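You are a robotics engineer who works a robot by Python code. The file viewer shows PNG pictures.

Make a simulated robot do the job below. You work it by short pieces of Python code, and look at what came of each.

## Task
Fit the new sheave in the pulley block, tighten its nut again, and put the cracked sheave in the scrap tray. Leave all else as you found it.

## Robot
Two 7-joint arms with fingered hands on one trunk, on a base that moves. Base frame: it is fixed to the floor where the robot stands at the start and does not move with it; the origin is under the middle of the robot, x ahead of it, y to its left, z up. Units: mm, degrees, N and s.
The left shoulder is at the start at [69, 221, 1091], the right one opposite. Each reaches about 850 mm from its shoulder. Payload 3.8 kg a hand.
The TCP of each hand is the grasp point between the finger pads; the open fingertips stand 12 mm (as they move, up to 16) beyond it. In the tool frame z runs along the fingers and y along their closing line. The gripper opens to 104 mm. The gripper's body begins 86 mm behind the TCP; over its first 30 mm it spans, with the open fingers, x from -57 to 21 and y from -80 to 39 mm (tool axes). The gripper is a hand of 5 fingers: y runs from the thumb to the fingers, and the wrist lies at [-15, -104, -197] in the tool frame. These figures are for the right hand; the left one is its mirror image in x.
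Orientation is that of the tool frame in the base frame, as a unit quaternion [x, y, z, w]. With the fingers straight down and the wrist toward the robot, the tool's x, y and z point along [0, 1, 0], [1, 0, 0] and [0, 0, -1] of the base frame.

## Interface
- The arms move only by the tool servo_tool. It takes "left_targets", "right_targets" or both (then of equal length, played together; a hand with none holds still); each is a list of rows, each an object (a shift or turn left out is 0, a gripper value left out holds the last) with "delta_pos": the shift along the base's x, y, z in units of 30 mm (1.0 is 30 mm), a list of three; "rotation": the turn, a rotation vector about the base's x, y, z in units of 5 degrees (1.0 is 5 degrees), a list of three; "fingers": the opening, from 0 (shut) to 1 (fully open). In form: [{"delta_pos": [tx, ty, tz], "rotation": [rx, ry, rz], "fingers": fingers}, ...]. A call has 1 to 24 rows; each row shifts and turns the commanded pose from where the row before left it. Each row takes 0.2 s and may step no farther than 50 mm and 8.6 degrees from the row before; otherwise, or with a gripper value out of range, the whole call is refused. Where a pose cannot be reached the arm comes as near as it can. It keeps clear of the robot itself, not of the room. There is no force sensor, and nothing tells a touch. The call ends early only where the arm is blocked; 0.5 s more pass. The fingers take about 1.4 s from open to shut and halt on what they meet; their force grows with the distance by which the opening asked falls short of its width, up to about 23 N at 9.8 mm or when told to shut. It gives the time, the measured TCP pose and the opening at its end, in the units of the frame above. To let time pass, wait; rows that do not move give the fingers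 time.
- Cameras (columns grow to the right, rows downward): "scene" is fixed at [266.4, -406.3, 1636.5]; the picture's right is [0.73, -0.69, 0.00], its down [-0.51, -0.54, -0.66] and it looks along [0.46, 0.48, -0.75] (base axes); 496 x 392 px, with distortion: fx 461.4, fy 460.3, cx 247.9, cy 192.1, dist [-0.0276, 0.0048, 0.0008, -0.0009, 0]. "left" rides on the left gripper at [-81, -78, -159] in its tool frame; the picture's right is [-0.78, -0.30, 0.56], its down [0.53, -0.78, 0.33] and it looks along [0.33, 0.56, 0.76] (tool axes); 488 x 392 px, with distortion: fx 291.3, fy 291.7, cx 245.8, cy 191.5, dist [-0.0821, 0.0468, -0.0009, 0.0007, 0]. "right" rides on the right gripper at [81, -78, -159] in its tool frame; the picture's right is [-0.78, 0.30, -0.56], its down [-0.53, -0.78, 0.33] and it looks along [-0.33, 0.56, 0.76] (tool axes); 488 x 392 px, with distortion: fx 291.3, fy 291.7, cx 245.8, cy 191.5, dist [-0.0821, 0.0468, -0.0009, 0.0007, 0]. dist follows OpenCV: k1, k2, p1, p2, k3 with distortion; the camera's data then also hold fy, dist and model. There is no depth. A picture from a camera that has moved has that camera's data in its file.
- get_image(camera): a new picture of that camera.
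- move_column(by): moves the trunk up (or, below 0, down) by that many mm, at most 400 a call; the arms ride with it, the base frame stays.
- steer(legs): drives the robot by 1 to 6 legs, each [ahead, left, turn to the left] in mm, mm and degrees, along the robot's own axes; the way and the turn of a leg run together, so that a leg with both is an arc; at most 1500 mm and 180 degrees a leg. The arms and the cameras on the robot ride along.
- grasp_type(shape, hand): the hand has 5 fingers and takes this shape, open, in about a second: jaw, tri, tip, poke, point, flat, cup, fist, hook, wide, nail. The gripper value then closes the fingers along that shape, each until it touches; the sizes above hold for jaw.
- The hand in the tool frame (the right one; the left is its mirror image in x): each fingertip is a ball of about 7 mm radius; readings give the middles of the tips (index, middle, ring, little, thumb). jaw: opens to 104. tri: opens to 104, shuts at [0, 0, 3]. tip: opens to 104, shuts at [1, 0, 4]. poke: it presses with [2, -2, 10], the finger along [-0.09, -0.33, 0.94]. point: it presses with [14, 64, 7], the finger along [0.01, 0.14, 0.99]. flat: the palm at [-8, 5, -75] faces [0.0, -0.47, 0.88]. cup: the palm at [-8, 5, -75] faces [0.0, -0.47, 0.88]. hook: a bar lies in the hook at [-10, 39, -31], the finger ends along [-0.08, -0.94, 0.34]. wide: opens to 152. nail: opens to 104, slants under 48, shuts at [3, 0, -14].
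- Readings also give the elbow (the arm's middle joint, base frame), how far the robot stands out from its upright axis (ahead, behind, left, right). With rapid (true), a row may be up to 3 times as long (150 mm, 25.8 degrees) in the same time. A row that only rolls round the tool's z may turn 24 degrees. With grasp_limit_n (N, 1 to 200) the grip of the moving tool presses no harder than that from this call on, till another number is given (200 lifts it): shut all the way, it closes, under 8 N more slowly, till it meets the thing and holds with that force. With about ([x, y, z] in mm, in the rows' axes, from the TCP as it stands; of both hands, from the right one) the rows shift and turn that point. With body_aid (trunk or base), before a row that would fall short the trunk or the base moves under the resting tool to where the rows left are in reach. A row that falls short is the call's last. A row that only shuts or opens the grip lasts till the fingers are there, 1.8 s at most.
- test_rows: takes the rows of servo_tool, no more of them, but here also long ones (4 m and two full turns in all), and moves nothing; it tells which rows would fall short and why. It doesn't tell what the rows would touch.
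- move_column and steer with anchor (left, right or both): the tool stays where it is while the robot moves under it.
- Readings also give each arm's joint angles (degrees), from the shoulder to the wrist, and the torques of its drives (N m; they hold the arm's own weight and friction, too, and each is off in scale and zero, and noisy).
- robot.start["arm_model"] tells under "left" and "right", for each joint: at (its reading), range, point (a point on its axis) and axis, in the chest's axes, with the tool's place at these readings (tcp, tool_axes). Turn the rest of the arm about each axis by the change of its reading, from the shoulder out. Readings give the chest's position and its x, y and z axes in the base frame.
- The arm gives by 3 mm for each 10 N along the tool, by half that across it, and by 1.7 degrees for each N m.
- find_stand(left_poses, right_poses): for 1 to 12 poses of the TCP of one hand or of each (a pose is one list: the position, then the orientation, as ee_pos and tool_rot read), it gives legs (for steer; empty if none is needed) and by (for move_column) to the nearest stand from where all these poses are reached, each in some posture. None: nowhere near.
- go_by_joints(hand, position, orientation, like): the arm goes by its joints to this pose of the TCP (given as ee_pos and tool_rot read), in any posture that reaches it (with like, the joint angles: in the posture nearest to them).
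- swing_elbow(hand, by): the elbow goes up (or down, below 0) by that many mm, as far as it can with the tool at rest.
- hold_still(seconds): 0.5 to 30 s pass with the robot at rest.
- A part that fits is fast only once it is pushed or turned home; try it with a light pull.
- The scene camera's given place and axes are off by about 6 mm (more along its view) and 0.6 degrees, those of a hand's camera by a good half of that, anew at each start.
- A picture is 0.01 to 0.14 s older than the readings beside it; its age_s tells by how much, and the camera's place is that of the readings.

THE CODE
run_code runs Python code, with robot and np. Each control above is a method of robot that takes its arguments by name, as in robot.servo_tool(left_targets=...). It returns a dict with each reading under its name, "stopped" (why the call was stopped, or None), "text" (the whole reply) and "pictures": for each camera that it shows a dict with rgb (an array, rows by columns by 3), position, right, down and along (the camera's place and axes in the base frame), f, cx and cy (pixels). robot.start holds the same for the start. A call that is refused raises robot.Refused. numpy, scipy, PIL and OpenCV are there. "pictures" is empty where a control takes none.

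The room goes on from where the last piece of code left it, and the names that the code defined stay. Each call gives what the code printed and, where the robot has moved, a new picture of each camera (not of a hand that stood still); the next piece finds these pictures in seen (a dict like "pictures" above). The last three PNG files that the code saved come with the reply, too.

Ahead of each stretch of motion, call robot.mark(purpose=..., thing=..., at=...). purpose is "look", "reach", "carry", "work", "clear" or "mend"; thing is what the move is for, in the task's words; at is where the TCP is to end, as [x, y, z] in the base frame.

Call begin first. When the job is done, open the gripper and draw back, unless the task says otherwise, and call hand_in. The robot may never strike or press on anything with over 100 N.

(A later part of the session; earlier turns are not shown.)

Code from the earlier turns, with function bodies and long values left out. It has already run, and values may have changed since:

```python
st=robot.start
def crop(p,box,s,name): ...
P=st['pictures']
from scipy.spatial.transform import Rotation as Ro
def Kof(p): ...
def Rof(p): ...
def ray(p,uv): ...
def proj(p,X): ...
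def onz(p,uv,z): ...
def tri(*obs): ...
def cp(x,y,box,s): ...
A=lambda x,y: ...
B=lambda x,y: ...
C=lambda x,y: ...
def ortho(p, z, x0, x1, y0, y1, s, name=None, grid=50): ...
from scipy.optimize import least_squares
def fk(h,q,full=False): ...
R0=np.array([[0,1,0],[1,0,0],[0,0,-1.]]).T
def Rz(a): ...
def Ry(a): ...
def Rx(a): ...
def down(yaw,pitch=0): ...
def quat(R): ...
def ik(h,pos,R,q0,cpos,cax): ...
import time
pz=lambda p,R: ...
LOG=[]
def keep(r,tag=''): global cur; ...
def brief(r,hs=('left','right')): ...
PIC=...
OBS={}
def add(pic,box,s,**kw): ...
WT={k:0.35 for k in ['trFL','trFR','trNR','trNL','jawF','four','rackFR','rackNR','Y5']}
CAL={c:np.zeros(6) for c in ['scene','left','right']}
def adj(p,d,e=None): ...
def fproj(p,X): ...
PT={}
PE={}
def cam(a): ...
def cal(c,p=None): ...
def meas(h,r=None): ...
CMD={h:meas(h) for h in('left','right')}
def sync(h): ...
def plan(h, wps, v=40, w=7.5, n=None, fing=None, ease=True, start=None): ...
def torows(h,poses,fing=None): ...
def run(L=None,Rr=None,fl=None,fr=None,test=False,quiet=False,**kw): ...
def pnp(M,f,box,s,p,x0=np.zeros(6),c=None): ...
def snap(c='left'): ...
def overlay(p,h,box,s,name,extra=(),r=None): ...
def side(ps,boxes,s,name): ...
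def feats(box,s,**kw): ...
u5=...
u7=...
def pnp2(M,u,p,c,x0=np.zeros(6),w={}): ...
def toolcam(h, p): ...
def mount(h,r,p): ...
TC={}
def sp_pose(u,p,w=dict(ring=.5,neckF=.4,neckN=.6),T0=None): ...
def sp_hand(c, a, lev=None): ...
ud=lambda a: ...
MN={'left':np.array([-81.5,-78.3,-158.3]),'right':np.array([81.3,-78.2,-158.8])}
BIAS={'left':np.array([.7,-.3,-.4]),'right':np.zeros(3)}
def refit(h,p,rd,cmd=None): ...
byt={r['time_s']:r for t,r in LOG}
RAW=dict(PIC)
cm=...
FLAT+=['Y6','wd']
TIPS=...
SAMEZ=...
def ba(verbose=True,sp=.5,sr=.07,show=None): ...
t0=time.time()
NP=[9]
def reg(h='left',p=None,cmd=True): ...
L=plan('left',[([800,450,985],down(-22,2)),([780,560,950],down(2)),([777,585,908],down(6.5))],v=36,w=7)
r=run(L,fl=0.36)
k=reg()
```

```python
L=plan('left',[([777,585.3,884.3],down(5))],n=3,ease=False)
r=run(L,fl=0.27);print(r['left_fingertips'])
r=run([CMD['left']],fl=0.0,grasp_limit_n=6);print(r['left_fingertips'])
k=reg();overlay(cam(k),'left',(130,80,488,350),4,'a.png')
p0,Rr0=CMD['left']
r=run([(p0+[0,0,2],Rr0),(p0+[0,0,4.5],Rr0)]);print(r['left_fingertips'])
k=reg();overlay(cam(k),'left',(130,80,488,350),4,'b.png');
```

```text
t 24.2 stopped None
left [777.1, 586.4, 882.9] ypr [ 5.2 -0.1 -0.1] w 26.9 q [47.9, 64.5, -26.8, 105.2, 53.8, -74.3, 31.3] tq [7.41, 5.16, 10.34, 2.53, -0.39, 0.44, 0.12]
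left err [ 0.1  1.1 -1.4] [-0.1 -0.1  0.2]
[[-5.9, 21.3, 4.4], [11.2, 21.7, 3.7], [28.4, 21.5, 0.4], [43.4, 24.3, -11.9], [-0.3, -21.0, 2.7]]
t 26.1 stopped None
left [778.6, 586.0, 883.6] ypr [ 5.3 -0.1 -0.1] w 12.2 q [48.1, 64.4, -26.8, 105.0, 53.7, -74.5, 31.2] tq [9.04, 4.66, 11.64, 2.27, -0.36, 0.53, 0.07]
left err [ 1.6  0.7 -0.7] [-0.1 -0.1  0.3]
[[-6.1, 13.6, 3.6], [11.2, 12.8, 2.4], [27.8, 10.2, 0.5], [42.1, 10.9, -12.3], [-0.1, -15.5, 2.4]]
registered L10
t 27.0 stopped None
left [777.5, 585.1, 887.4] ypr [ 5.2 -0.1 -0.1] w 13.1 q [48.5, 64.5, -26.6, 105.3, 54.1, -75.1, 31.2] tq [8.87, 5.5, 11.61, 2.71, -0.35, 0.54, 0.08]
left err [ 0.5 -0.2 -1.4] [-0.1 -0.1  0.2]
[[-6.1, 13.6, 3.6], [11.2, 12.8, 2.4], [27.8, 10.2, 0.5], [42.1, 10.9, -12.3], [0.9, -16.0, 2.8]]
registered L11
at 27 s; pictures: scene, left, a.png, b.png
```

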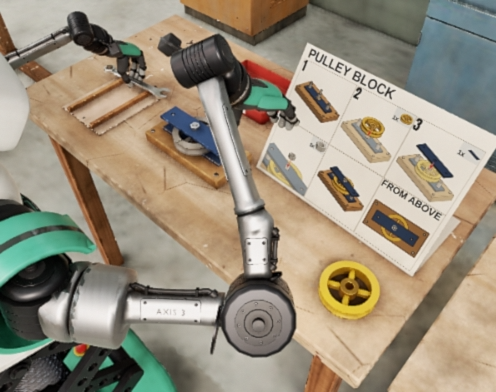

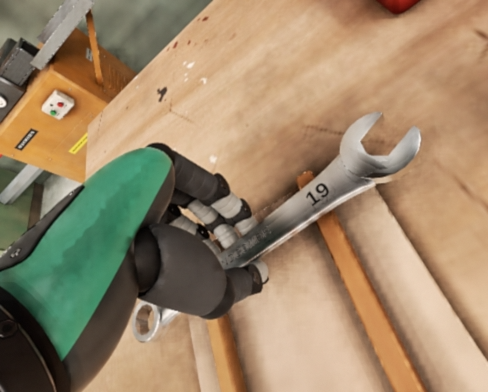

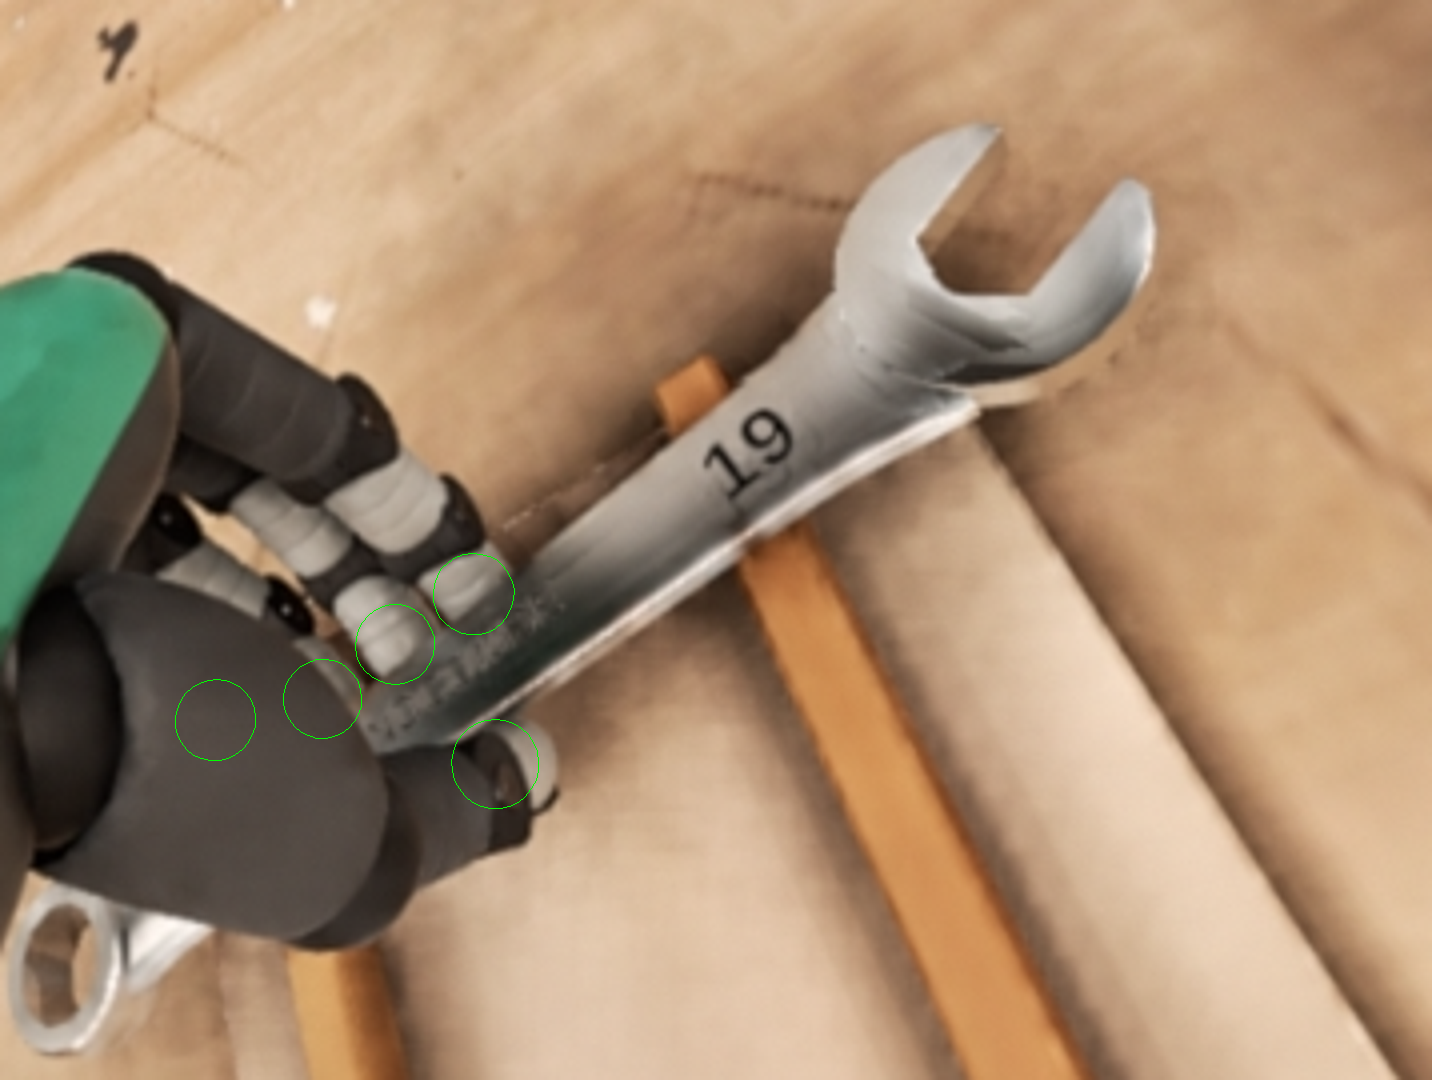

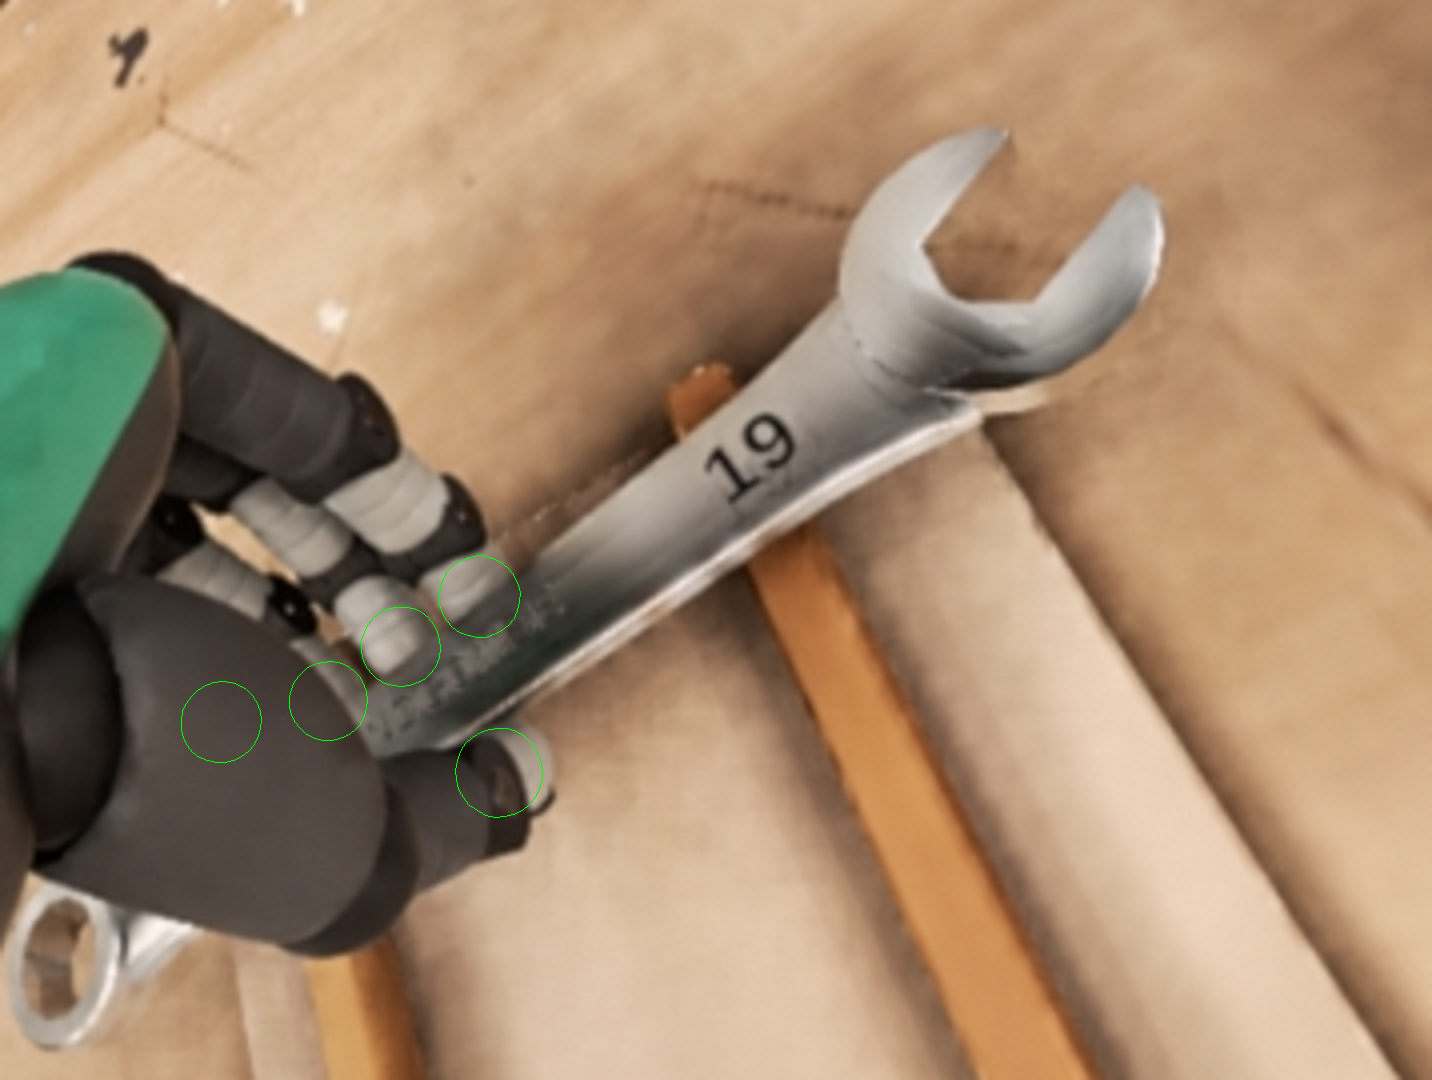

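```python
zz=dict(nine=884.3,oneT=884.3,oneB=884.3,neckF=882.5,neckN=880.5,ring=886.3)
MS={k:onz(cam('L5'),v,zz.get(k,886)) for k,v in u5.items()}
ax=(MS['jF']-MS['t1']+MS['jN']-MS['t2']);ax/=np.linalg.norm(ax);aj=np.degrees(np.arctan2(ax[1],ax[0]))
oJ=(MS['t1']+MS['t2'])/2+5.5*ax;oJ[2]=882;RJ=Rz(aj);SM={k:RJ.T@(v-oJ) for k,v in MS.items()};print(aj,SM)
def show_sp(u,p):
    T,e=sp_pose(u,p);print(T[0],Ro.from_matrix(R0@T[1]).as_euler('ZYX',degrees=True),'maxres',max(np.abs(v).max() for v in e.values()));return T
u10=feats((130,80),4,jF=(1002,129),jN=(1125,178),t1=(917,239),t0=(950,293),t2=(1028,297),nine=(765,428),oneT=(712,450),oneB=(738,485),neckF=(832,295),neckN=(981,408),ring=(65,972))
u11=feats((130,80),4,jF=(1008,132),jN=(1135,184),t1=(921,245),t0=(955,299),t2=(1035,303),nine=(768,432),oneT=(714,453),oneB=(740,488),neckF=(838,300),neckN=(985,413),ring=(63,966))
show_sp(u7,PIC['L7'][1]);show_sp(u10,PIC['L10'][1]);show_sp(u11,PIC['L11'][1])
robot.mark(purpose='carry',thing='spanner',at=[814,375,964])
p0,Rr0=CMD['left']
r=run([(p0+[-1,0,4],Rr0),(p0+[-3,0,10],Rr0)]);print(r['left_fingertips'])
k=reg();overlay(cam(k),'left',(130,80,488,350),4,'b.png');
```

```text
-70.13536205566415 {'jF': array([15.3,  9.9,  4. ]), 'jN': array([15.3, -9.9,  4. ]), 't1': array([-5.3,  9.4,  4. ]), 't0': array([-10.6,  -0.7,   4. ]), 't2': array([-5.7, -9.4,  4. ]), 'nine': array([-40.8,  10.8,   2.3]), 'oneT': array([-47.5,  15.4,   2.3]), 'oneB': array([-49.9,   7.8,   2.3]), 'neckF': array([-17. ,  17. ,   0.5]), 'neckN': array([-21.4, -12.5,  -1.5]), 'ring': array([-197.1,   52.4,    4.3])}
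[-108.     7.     4.9] [-71.3   1.2  -4.7] maxres 1.0
[-104.7   14.     1.6] [-67.4   1.3  -1.5] maxres 1.1
[-104.8   12.6    1.2] [-68.1   1.1  -1.2] maxres 1.2
t 28.0 stopped None
left [774.6, 585.2, 899.6] ypr [ 5.2 -0.1 -0.1] w 13.5 q [49.4, 64.9, -26.0, 105.9, 55.0, -76.5, 31.1] tq [7.9, 4.71, 11.51, 2.45, -0.38, 0.62, 0.11]
left err [ 0.6 -0.1  0.8] [-0.1 -0.1  0.2]
[[-6.1, 13.6, 3.6], [11.2, 12.8, 2.4], [27.8, 10.2, 0.5], [42.1, 10.9, -12.3], [0.9, -16.0, 2.8]]
registered L12
at 28 s; pictures: scene, left, b.png
```

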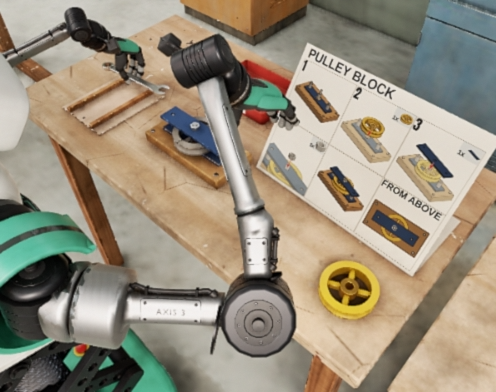

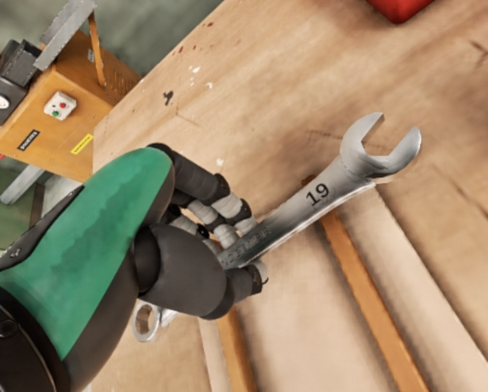

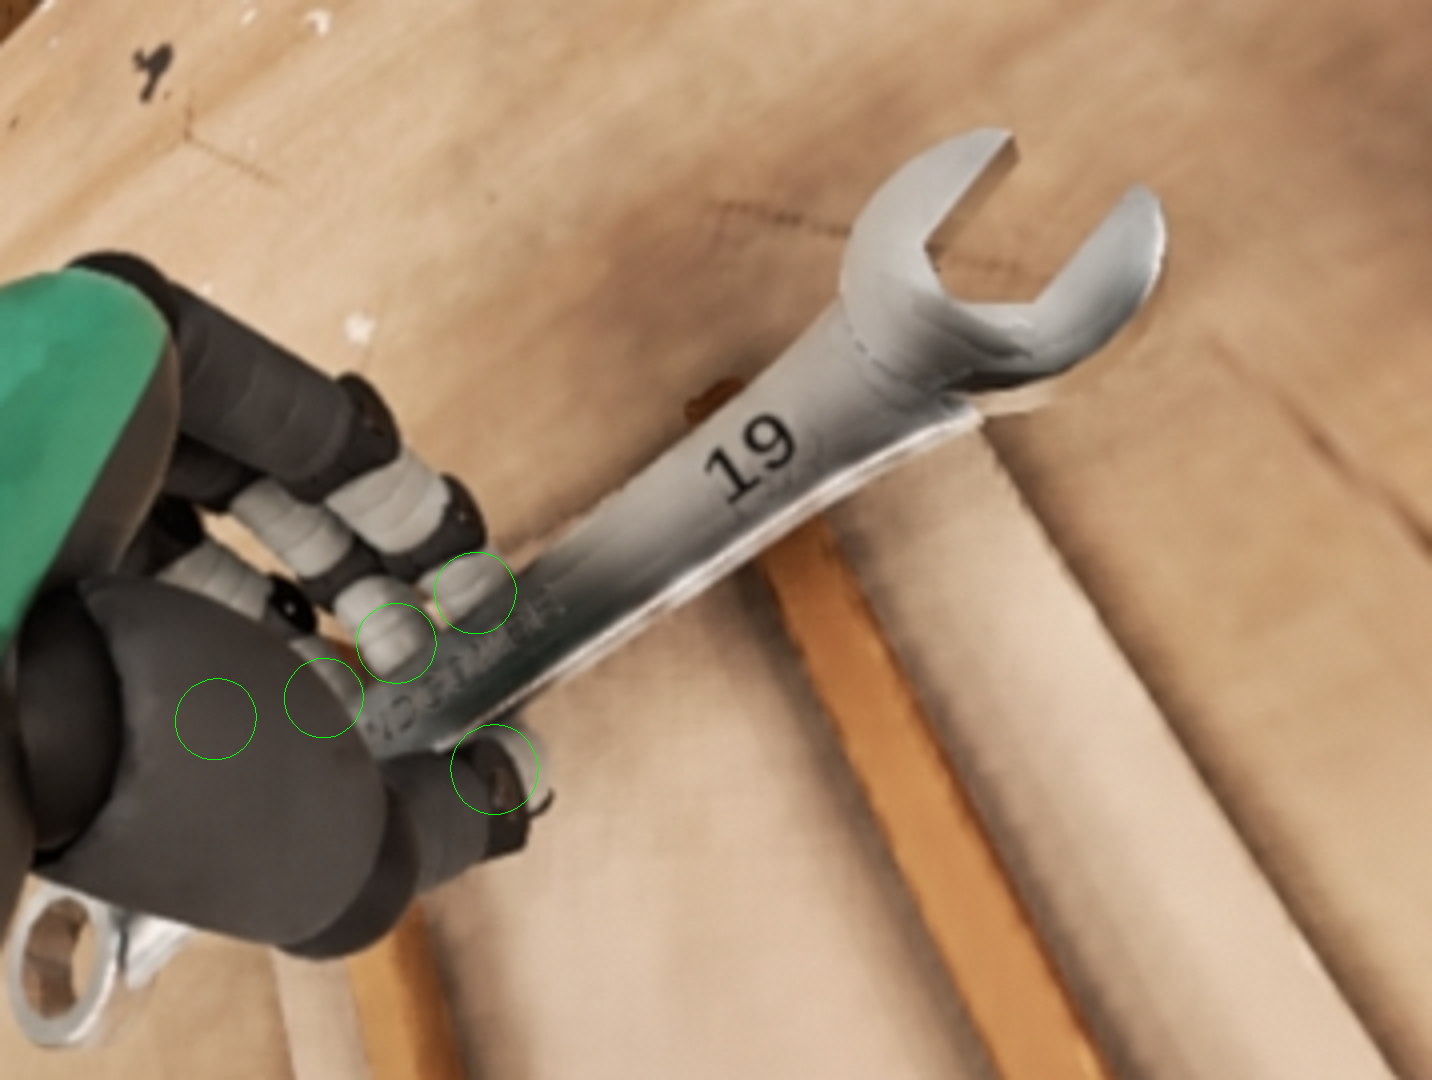

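```python
def hexfit(p,uvs,z):
    X=np.array([onz(p,u,z) for u in uvs]);c=X.mean(0);d=X-c
    a=np.angle(np.mean(np.exp(6j*np.arctan2(d[:,1],d[:,0]))))/6
    return c,np.degrees(a)%60,np.linalg.norm(d,axis=1)
hx=[cp(*v,(300,60),7) for v in [(722,515),(812,418),(957,417),(1010,518),(908,620),(762,612)]]
for z in (941,943,945):print(hexfit(cam('L8'),hx,z))
print('stud top',[onz(cam('L8'),cp(853,492,(300,60),7),z) for z in (944,946,948)])
print('nut bottom corner',[onz(cam('L8'),cp(915,664,(300,60),7),z) for z in (932,933,934)],onz(cam('L8'),hx[4],943))
print((PT['hL']+PT['hR'])/2)
u12=dict(u11)
SP=(np.array([-104.8,12.6,1.2]),R0.T@Rz(-68.1))
```

```text
(array([740.4, 267.5, 941. ]), np.float64(3.8684699762273462), array([11.2, 11.6, 11.4, 11.4, 11.6, 11.4]))
(array([739.8, 268.7, 943. ]), np.float64(3.868469976227337), array([11.1, 11.5, 11.3, 11.2, 11.4, 11.3]))
(array([739.2, 269.9, 945. ]), np.float64(3.8684699762274217), array([10.9, 11.4, 11.2, 11.1, 11.3, 11.1]))
stud top [array([740.6, 267. , 944. ]), array([740. , 268.3, 946. ]), array([739.4, 269.5, 948. ])]
nut bottom corner [array([734.6, 276.5, 932. ]), array([734.3, 277. , 933. ]), array([734.1, 277.6, 934. ])] [733.5 278.2 943. ]
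[739.6 268.4 933.1]
at 28 s; pictures: none, as the robot has not moved
```

```python
NUT=np.array([739.7,268.7,938.6])
def sp_hand(c,a,tilt=3.3):
    R=Rz(a)@Ry(tilt)@SP[1].T
    return np.array(c,float)-R@SP[0]-BIAS['left'],R
tgt=sp_hand(NUT-25*ud(243.9)+[0,0,3],243.9);print(tgt[0],Ro.from_matrix(tgt[1]@R0.T).as_euler('ZYX',degrees=True))
p0,Rr0=CMD['left']
L=plan('left',[([778,565,945],down(-2)),([800,470,980],down(-26)),(tgt[0]+[0,8,18],tgt[1])],v=26,w=5)
L+=plan('left',[tgt],n=3,ease=False,start=L[-1])
robot.mark(purpose='carry',thing='spanner',at=tgt[0].tolist())
r=run(L);print(r['left_fingertips'])
k=reg();crop(cam(k),(310,70,460,215),8,'a.png');overlay(cam(k),'left',(130,80,488,350),4,'b.png');
```

```text
[819.3 370.7 949.1] [-48.    1.2   3.1]
t 31.7 stopped None
left [820.0, 370.7, 948.3] ypr [-47.9   0.7   3.2] w 14.6 q [73.5, 34.1, -38.6, 88.5, 66.3, -84.7, -12.1] tq [11.61, 0.09, 9.63, 3.42, 0.0, 0.68, -0.01]
left err [ 0.7 -0.  -0.8] [-0.3 -0.5  0.1]
[[-6.1, 13.6, 3.6], [10.2, 12.9, 2.4], [26.9, 9.2, 0.0], [42.1, 10.9, -12.3], [0.9, -16.0, 2.8]]
registered L13
at 32 s; pictures: scene, left, a.png, b.png
```

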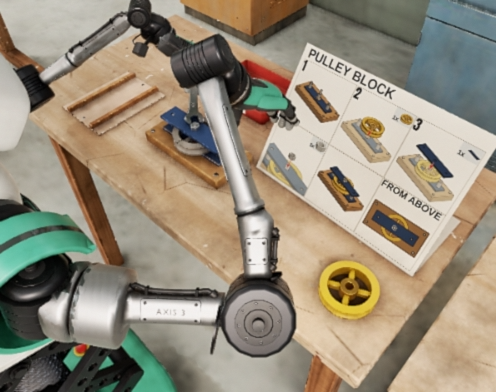

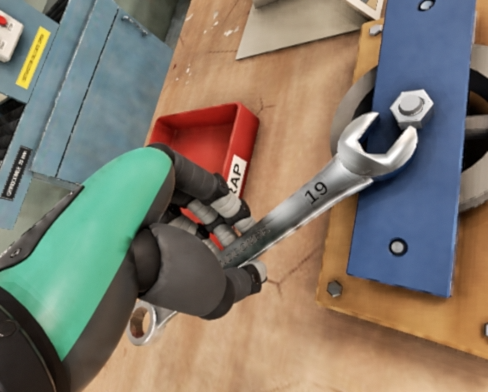

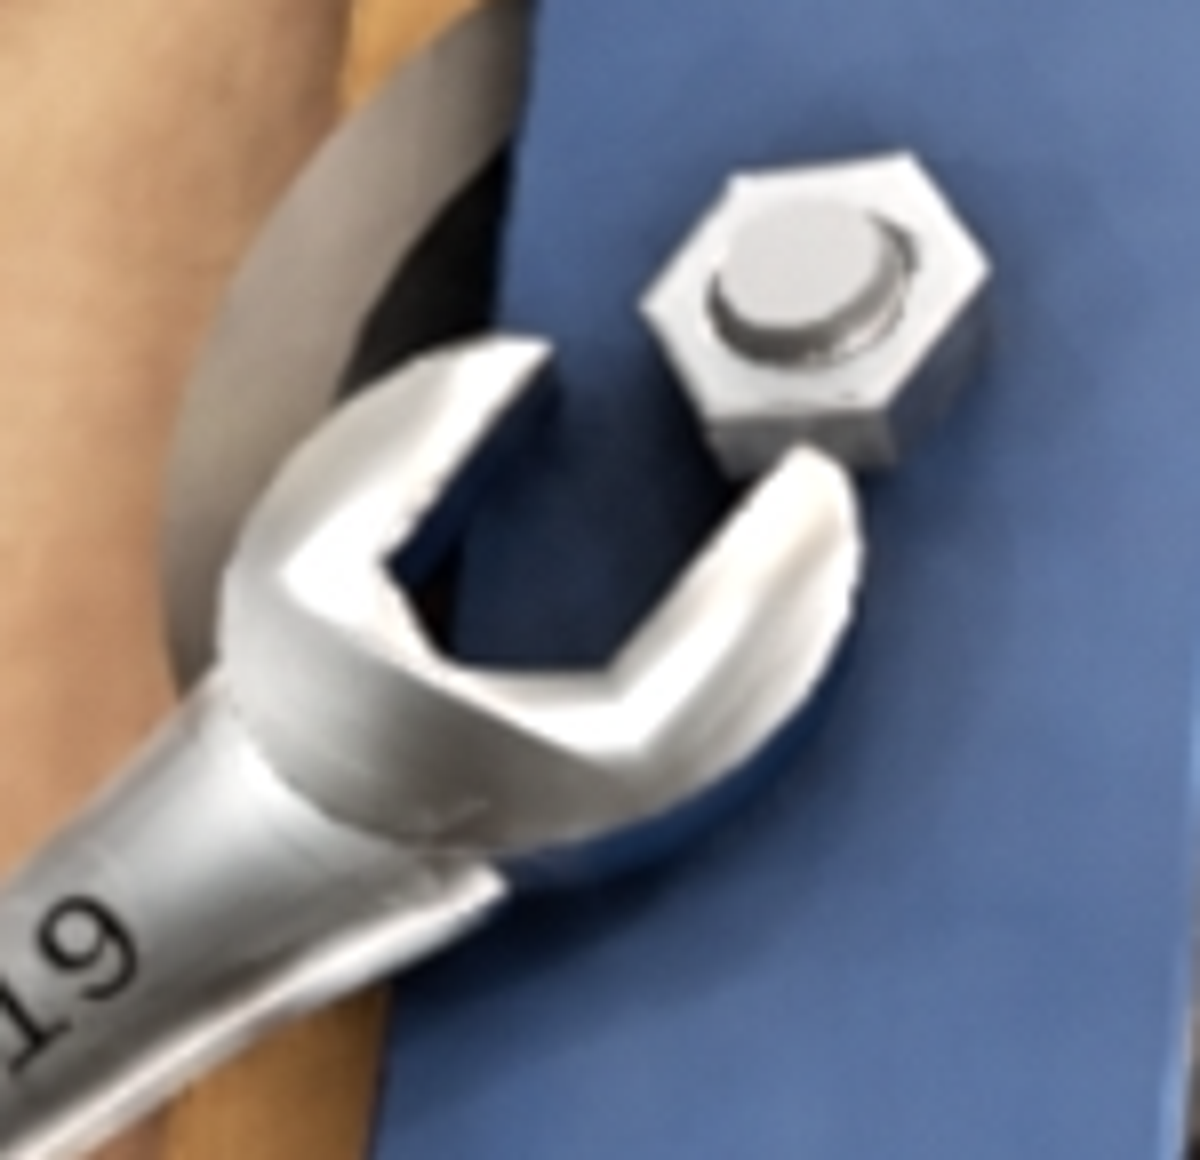

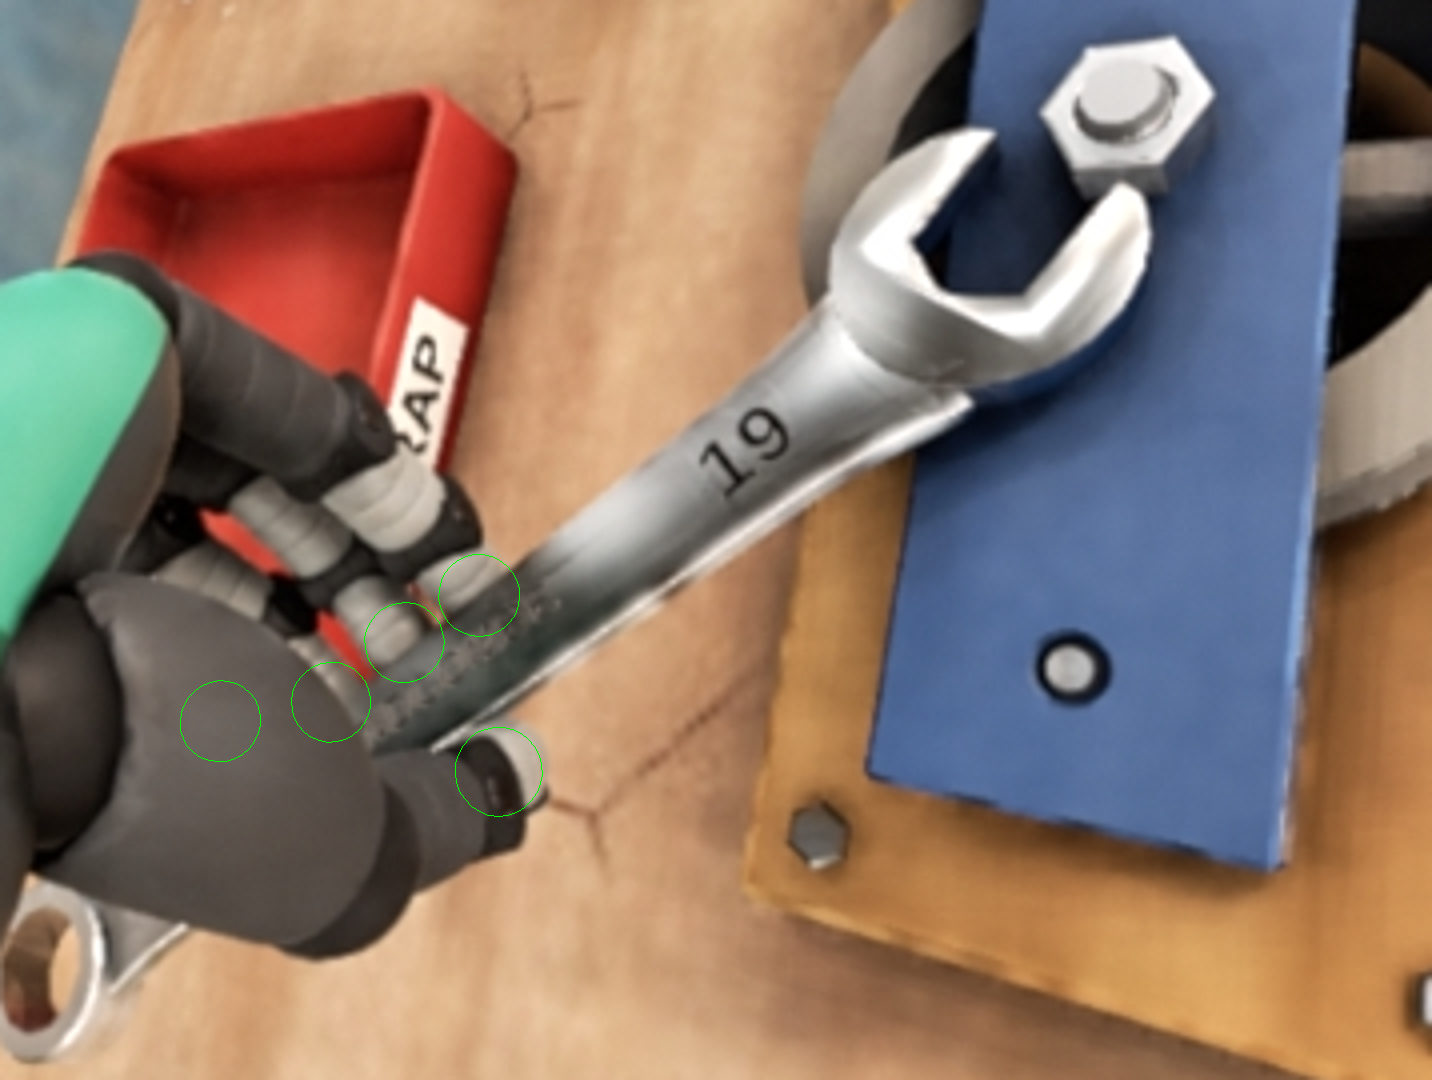

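```python
u13=feats((310,70),8,jF=(553,344),jN=(802,443),t1=(385,561),t0=(450,662),t2=(608,670),nine=(77,930),neckF=(218,668),neckN=(510,887))
u13.update(feats((130,80),4,oneT=(709,449),oneB=(735,483),ring=(43,972)))
hx13=[cp(*v,(310,70),8) for v in [(640,305),(735,178),(910,152),(992,267),(886,408),(703,420)]]
add('L13',(130,80),4,hL=(1074,667),pFL=(868,770),sFL=(819,834),Y1=(592,815),Y2=(533,110),labTR=(417,297),labBR=(468,328))
OBS['nut']['L13']=tuple(np.mean(hx13,0))
for i,j in enumerate(range(6)):OBS['nc%d'%i]={'L8':hx[i],'L13':hx13[i]}
SAMEZ.append(['nc%d'%i for i in range(6)]+['nut'])
ba(show=['nut','hL','hR','Y1','railA'])
T=show_sp(u13,PIC['L13'][1])
def sp_world(k,T):
    c=cam(k);tc=toolcam('left',c);Rt=Rof(c).T@Rof(tc);pt=c['position']-Rt@tc['position']
    return pt+Rt@T[0],Rt@T[1]
pw,Rw=sp_world('L13',T);print(pw,Ro.from_matrix(Rw).as_euler('ZYX',degrees=True))
zt=PT['nut'][2];c,a,rr=hexfit(cam('L13'),hx13,zt);print(c,a,rr)
for z in (pw[2]+3,pw[2]+4,pw[2]+5):
    J={k:onz(cam('L13'),u13[k],z) for k in ('jF','jN','t1','t2')}
    ax=J['jF']-J['t1']+J['jN']-J['t2'];print(z,np.degrees(np.arctan2(ax[1],ax[0]))%360,{k:np.round((Rz(a+240).T@(v-c))[:2],2).tolist() for k,v in J.items()})
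```

```text
scene [0.27, -0.65, -3.56, 0.33, -0.11, -0.44] sd [2.41, 2.47, 2.72, 0.13, 0.13, 0.13]
left [1.97, -3.25, -1.71, 0.21, -0.17, -0.05] sd [0.53, 0.59, 1.15, 0.12, 0.12, 0.11]
right [-0.18, 0.77, 1.78, 0.13, -0.04, 0.08] sd [1.42, 1.28, 1.73, 0.16, 0.17, 0.17]
S 0 rms 0.72 [('trNR', [-0.2, -1.0]), ('jawF', [-0.6, 1.1]), ('nut', [-2.8, -4.1])]
L0 [0.1, 0.18, -0.0, 0.03, 0.0, 0.01] rms 0.35 [('four', [-1.1, 0.4])]
R0 [0.11, -0.05, 0.11, -0.02, -0.02, -0.01] rms 0.11 []
L1 [-0.69, 0.6, 0.28, 0.05, 0.05, -0.0] rms 0.23 []
R1 [-0.13, 0.01, -0.16, 0.03, 0.02, 0.01] rms 0.43 [('trNR', [0.9, 0.2]), ('four', [0.3, 1.4])]
L2 [0.03, -0.2, 0.03, 0.0, -0.02, 0.04] rms 0.36 []
L3 [-0.21, -0.42, -0.29, -0.01, -0.03, -0.01] rms 0.38 [('Y6', [-0.2, -0.8])]
L4 [0.07, 0.22, 0.33, -0.01, 0.03, -0.0] rms 0.31 []
L5 [0.37, 0.24, 0.2, -0.01, 0.03, 0.0] rms 0.46 [('rackFR', [-1.4, 0.0])]
L7 [0.16, 0.01, 0.08, -0.01, 0.01, 0.01] rms 0.21 []
L8 [-0.36, -0.34, -0.47, 0.03, -0.09, -0.04] rms 0.25 []
L13 [0.24, 0.26, 0.13, -0.02, 0.06, -0.01] rms 0.23 []
{'hR': [743.7, 190.8, 934.3, 1.2], 'hL': [733.6, 346.6, 934.1, 1.2], 'Y1': [839.7, 396.6, 861.8, 1.4], 'railA': [810.8, 538.1, 880.1, 2.2], 'nut': [735.8, 275.0, 954.2, 4.3]}
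[-104.2   14.3    1.9] [-67.    3.1  -1.8] maxres 1.4
[752.9 290.4 941.2] [-114.9    6.4   -1.3]
[736.1 275.  954.2] 3.6238217063199576 [10.3 10.4 10.6 10.5 10.7 10.6]
944.1573327553039 241.68047388000943 {'jF': [-6.32, 18.1], 'jN': [-5.82, -1.91], 't1': [-26.04, 18.37], 't2': [-25.51, -0.85]}
945.1573327553039 241.68047388000946 {'jF': [-6.67, 17.54], 'jN': [-6.17, -2.34], 't1': [-26.27, 17.82], 't2': [-25.74, -1.28]}
946.1573327553039 241.6804738800094 {'jF': [-7.03, 16.99], 'jN': [-6.53, -2.77], 't1': [-26.5, 17.26], 't2': [-25.98, -1.72]}
at 32 s; pictures: none, as the robot has not moved
```

```python
for i in range(6):OBS.pop('nc%d'%i);PT.pop('nc%d'%i)
SAMEZ.pop();PT['nut']=np.array([739.4,268.9,943.])
ba(show=['nut','hL','hR','Y1','railA'])
T=show_sp(u13,PIC['L13'][1])
pw,Rw=sp_world('L13',T);print(pw,Ro.from_matrix(Rw).as_euler('ZYX',degrees=True))
zt=PT['nut'][2];c,a,rr=hexfit(cam('L13'),hx13,zt);print(c,a,rr,(PT['hL']+PT['hR'])/2)
def jawrel(k,u,c,adir,zs,tilt=3.3):
    for z in zs:
        J={n:onz(cam(k),u[n],z-SM[n][0]*np.sin(np.radians(tilt))) for n in ('jF','jN','t1','t2')}
        ax=J['jF']-J['t1']+J['jN']-J['t2'];print(round(z,1),'dir %.1f'%(np.degrees(np.arctan2(ax[1],ax[0]))%360),{n:np.round((Rz(adir).T@(v-c))[:2],2).tolist() for n,v in J.items()})
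jawrel('L13',u13,c,a+240,(pw[2]+2,pw[2]+4,pw[2]+6))
```

```text
scene [1.21, 0.62, -3.06, 0.3, -0.1, -0.45] sd [2.41, 2.45, 2.71, 0.13, 0.13, 0.13]
left [1.99, -3.19, -0.92, 0.2, -0.21, -0.05] sd [0.53, 0.58, 1.14, 0.12, 0.12, 0.11]
right [-0.13, 0.99, 2.41, 0.15, -0.05, 0.07] sd [1.43, 1.29, 1.75, 0.17, 0.17, 0.17]
S 0 rms 0.33 [('trNR', [-0.2, -1.0]), ('jawF', [-0.6, 1.1])]
L0 [0.05, -0.04, -0.04, 0.02, -0.02, 0.01] rms 0.34 [('four', [-1.0, 0.4])]
R0 [0.09, -0.05, 0.09, -0.01, -0.02, -0.0] rms 0.10 []
L1 [-0.59, 0.45, 0.29, 0.05, 0.04, -0.0] rms 0.23 []
R1 [-0.1, 0.01, -0.16, 0.03, 0.02, 0.01] rms 0.43 [('trNR', [0.9, 0.2]), ('four', [0.2, 1.4])]
L2 [0.05, -0.2, 0.03, 0.0, -0.02, 0.04] rms 0.35 []
L3 [-0.23, -0.45, -0.31, -0.01, -0.04, -0.01] rms 0.38 [('Y6', [-0.2, -0.8])]
L4 [0.08, 0.19, 0.32, -0.01, 0.03, -0.01] rms 0.30 []
L5 [0.4, 0.2, 0.2, -0.02, 0.03, 0.0] rms 0.46 [('rackFR', [-1.4, 0.0])]
L7 [0.15, -0.04, 0.06, -0.01, 0.0, 0.0] rms 0.21 []
L8 [-0.46, -0.28, -0.61, 0.02, -0.07, -0.06] rms 0.26 []
L13 [0.54, 0.24, 0.06, -0.01, 0.05, 0.02] rms 0.24 []
{'hR': [744.1, 190.4, 933.3, 1.2], 'hL': [734.1, 346.5, 933.0, 1.2], 'Y1': [840.4, 396.4, 860.7, 1.4], 'railA': [811.4, 538.3, 879.0, 2.2], 'nut': [739.0, 268.8, 943.0, 1.5]}
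[-104.1   14.7    2.5] [-67.1   3.   -1.8] maxres 1.4
[753.6 290.2 940.5] [-114.9    6.3   -1.4]
[739.3 268.7 943. ] 3.6532996626080103 [11.1 11.2 11.3 11.2 11.4 11.3] [739.1 268.5 933.1]
942.5 dir 243.4 {'jF': [-10.06, 14.18], 'jN': [-9.55, -6.05], 't1': [-30.29, 13.8], 't2': [-29.76, -5.51]}
944.5 dir 243.4 {'jF': [-10.77, 13.07], 'jN': [-10.27, -6.91], 't1': [-30.75, 12.69], 't2': [-30.23, -6.38]}
946.5 dir 243.5 {'jF': [-11.48, 11.97], 'jN': [-10.98, -7.77], 't1': [-31.22, 11.58], 't2': [-30.7, -7.25]}
at 32 s; pictures: none, as the robot has not moved
```

```python
robot.mark(purpose='work',thing='nut',at=(CMD['left'][0]+25*ud(243.6)-3.1*ud(333.6)+[0,0,-2]).tolist())
p0,Rr0=CMD['left']
L=[(p0+1*ud(243.6)-2.6*ud(333.6)+[0,0,-1.5],Rr0),(p0+3.5*ud(243.6)-3.1*ud(333.6)+[0,0,-2.2],Rr0),(p0+6*ud(243.6)-3.1*ud(333.6)+[0,0,-2.2],Rr0)]
r=run(L);print(r['left_fingertips'])
k=reg();crop(cam(k),(310,70,460,215),8,'a.png')
```

```text
t 32.8 stopped None
left [815.3, 366.4, 946.4] ypr [-47.9   0.7   3.2] w 14.1 q [72.8, 34.4, -38.6, 90.2, 66.1, -84.7, -11.1] tq [11.34, 0.0, 9.31, 2.63, 0.14, 0.63, 0.07]
left err [ 1.4 -0.3 -0.5] [-0.3 -0.5  0.1]
[[-6.1, 13.6, 3.6], [10.2, 12.9, 2.4], [26.9, 9.2, 0.0], [42.1, 10.9, -12.3], [0.9, -16.0, 2.8]]
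registered L14
at 33 s; pictures: scene, left, a.png
```

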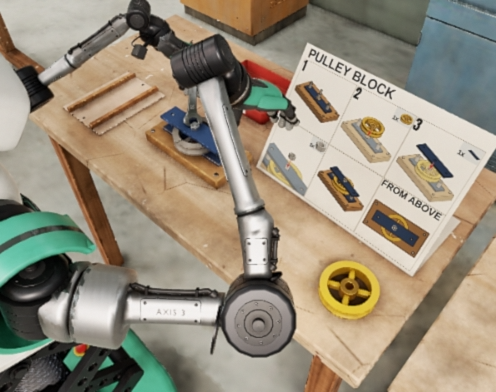

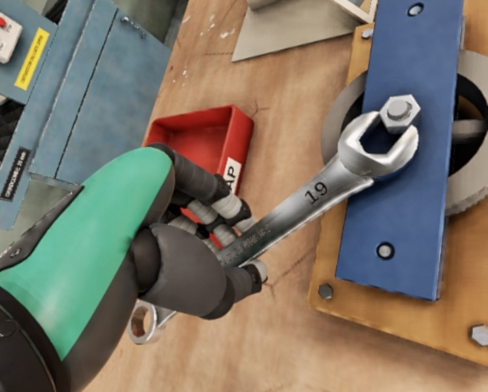

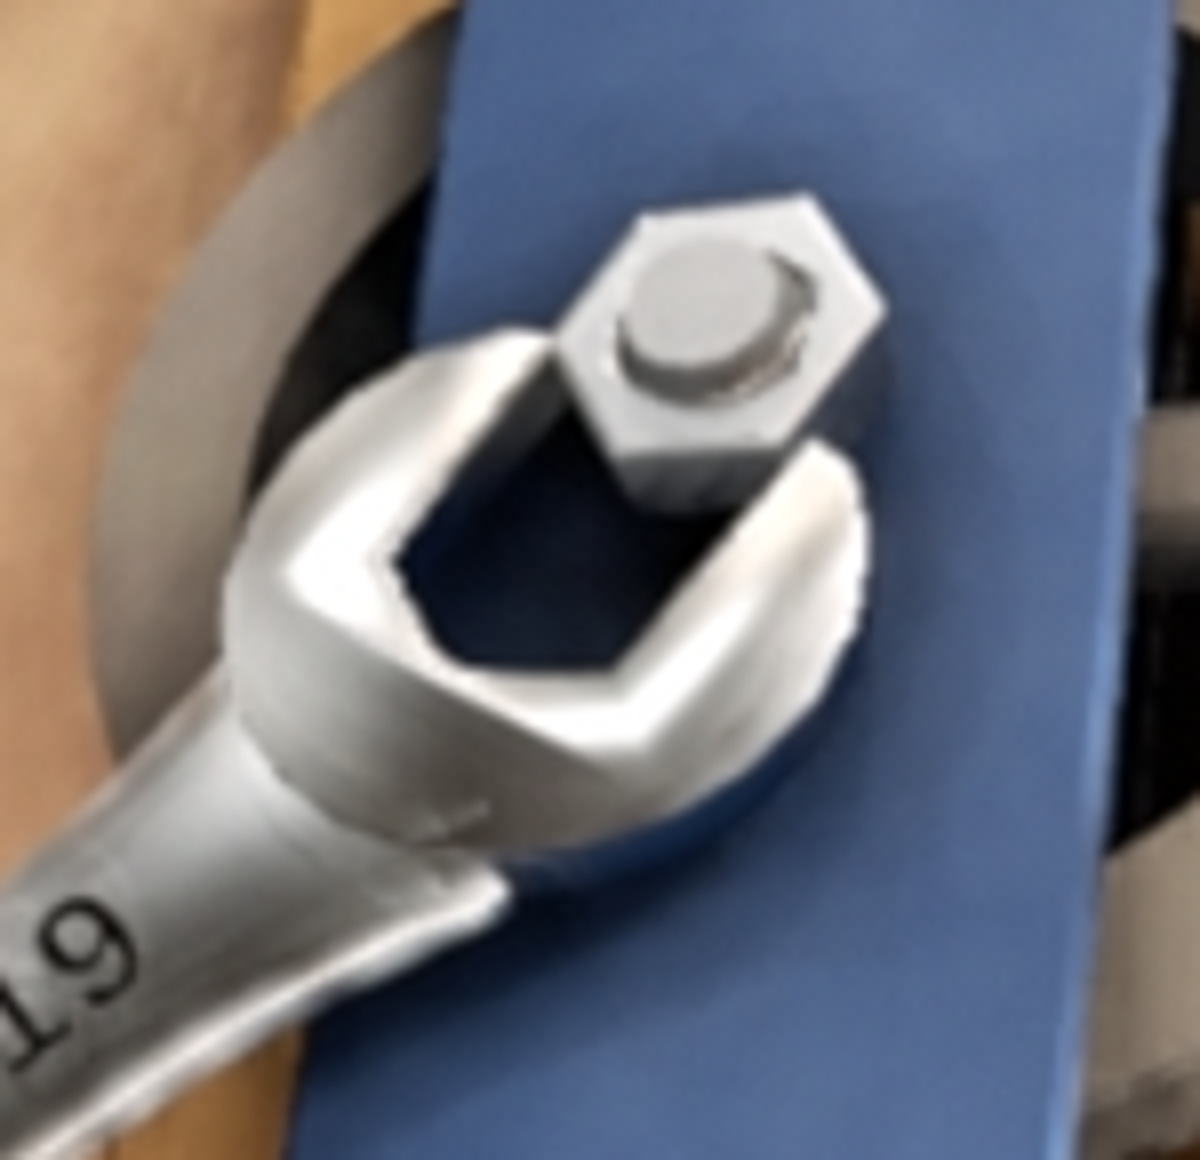

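```python
u14=feats((310,70),8,jF=(560,340),jN=(808,438),t1=(392,558),t0=(455,662),t2=(614,670))
hx14=[cp(*v,(310,70),8) for v in [(553,345),(640,215),(808,192),(890,305),(783,443),(612,456)]]
c,a,rr=hexfit(cam('L14'),hx14,943);print(c,a)
jawrel('L14',u14,c,a+240,(941,942.2,943.5),tilt=5)
p0,Rr0=CMD['left']
L=[(p0+d*ud(243.6),Rr0) for d in (3,7,11,15,18.3)]
r=run(L);print(r['left_fingertips'])
k=reg();crop(cam(k),(310,70,460,215),8,'a.png');overlay(cam(k),'left',(130,80,488,350),4,'b.png');
```

```text
[738.7 268.5 943. ] 4.423009988212162
941 dir 244.6 {'jF': [-3.74, 10.75], 'jN': [-3.53, -9.28], 't1': [-24.1, 10.28], 't2': [-24.11, -8.93]}
942.2 dir 244.6 {'jF': [-4.18, 10.1], 'jN': [-3.97, -9.78], 't1': [-24.39, 9.62], 't2': [-24.4, -9.44]}
943.5 dir 244.6 {'jF': [-4.66, 9.39], 'jN': [-4.44, -10.33], 't1': [-24.71, 8.9], 't2': [-24.71, -10.0]}
t 34.0 stopped None
left [807.5, 351.5, 945.9] ypr [-47.9   0.7   3.2] w 14.0 q [72.4, 33.5, -39.3, 92.3, 65.0, -85.0, -8.4] tq [11.57, -0.02, 8.96, 3.06, 0.17, 0.58, 0.16]
left err [ 1.7  1.2 -1. ] [-0.3 -0.5  0.1]
[[-6.1, 13.6, 3.6], [10.2, 12.9, 2.4], [26.9, 9.2, 0.0], [42.1, 10.9, -12.3], [0.9, -16.0, 2.8]]
registered L15
at 34 s; pictures: scene, left, a.png, b.png
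```

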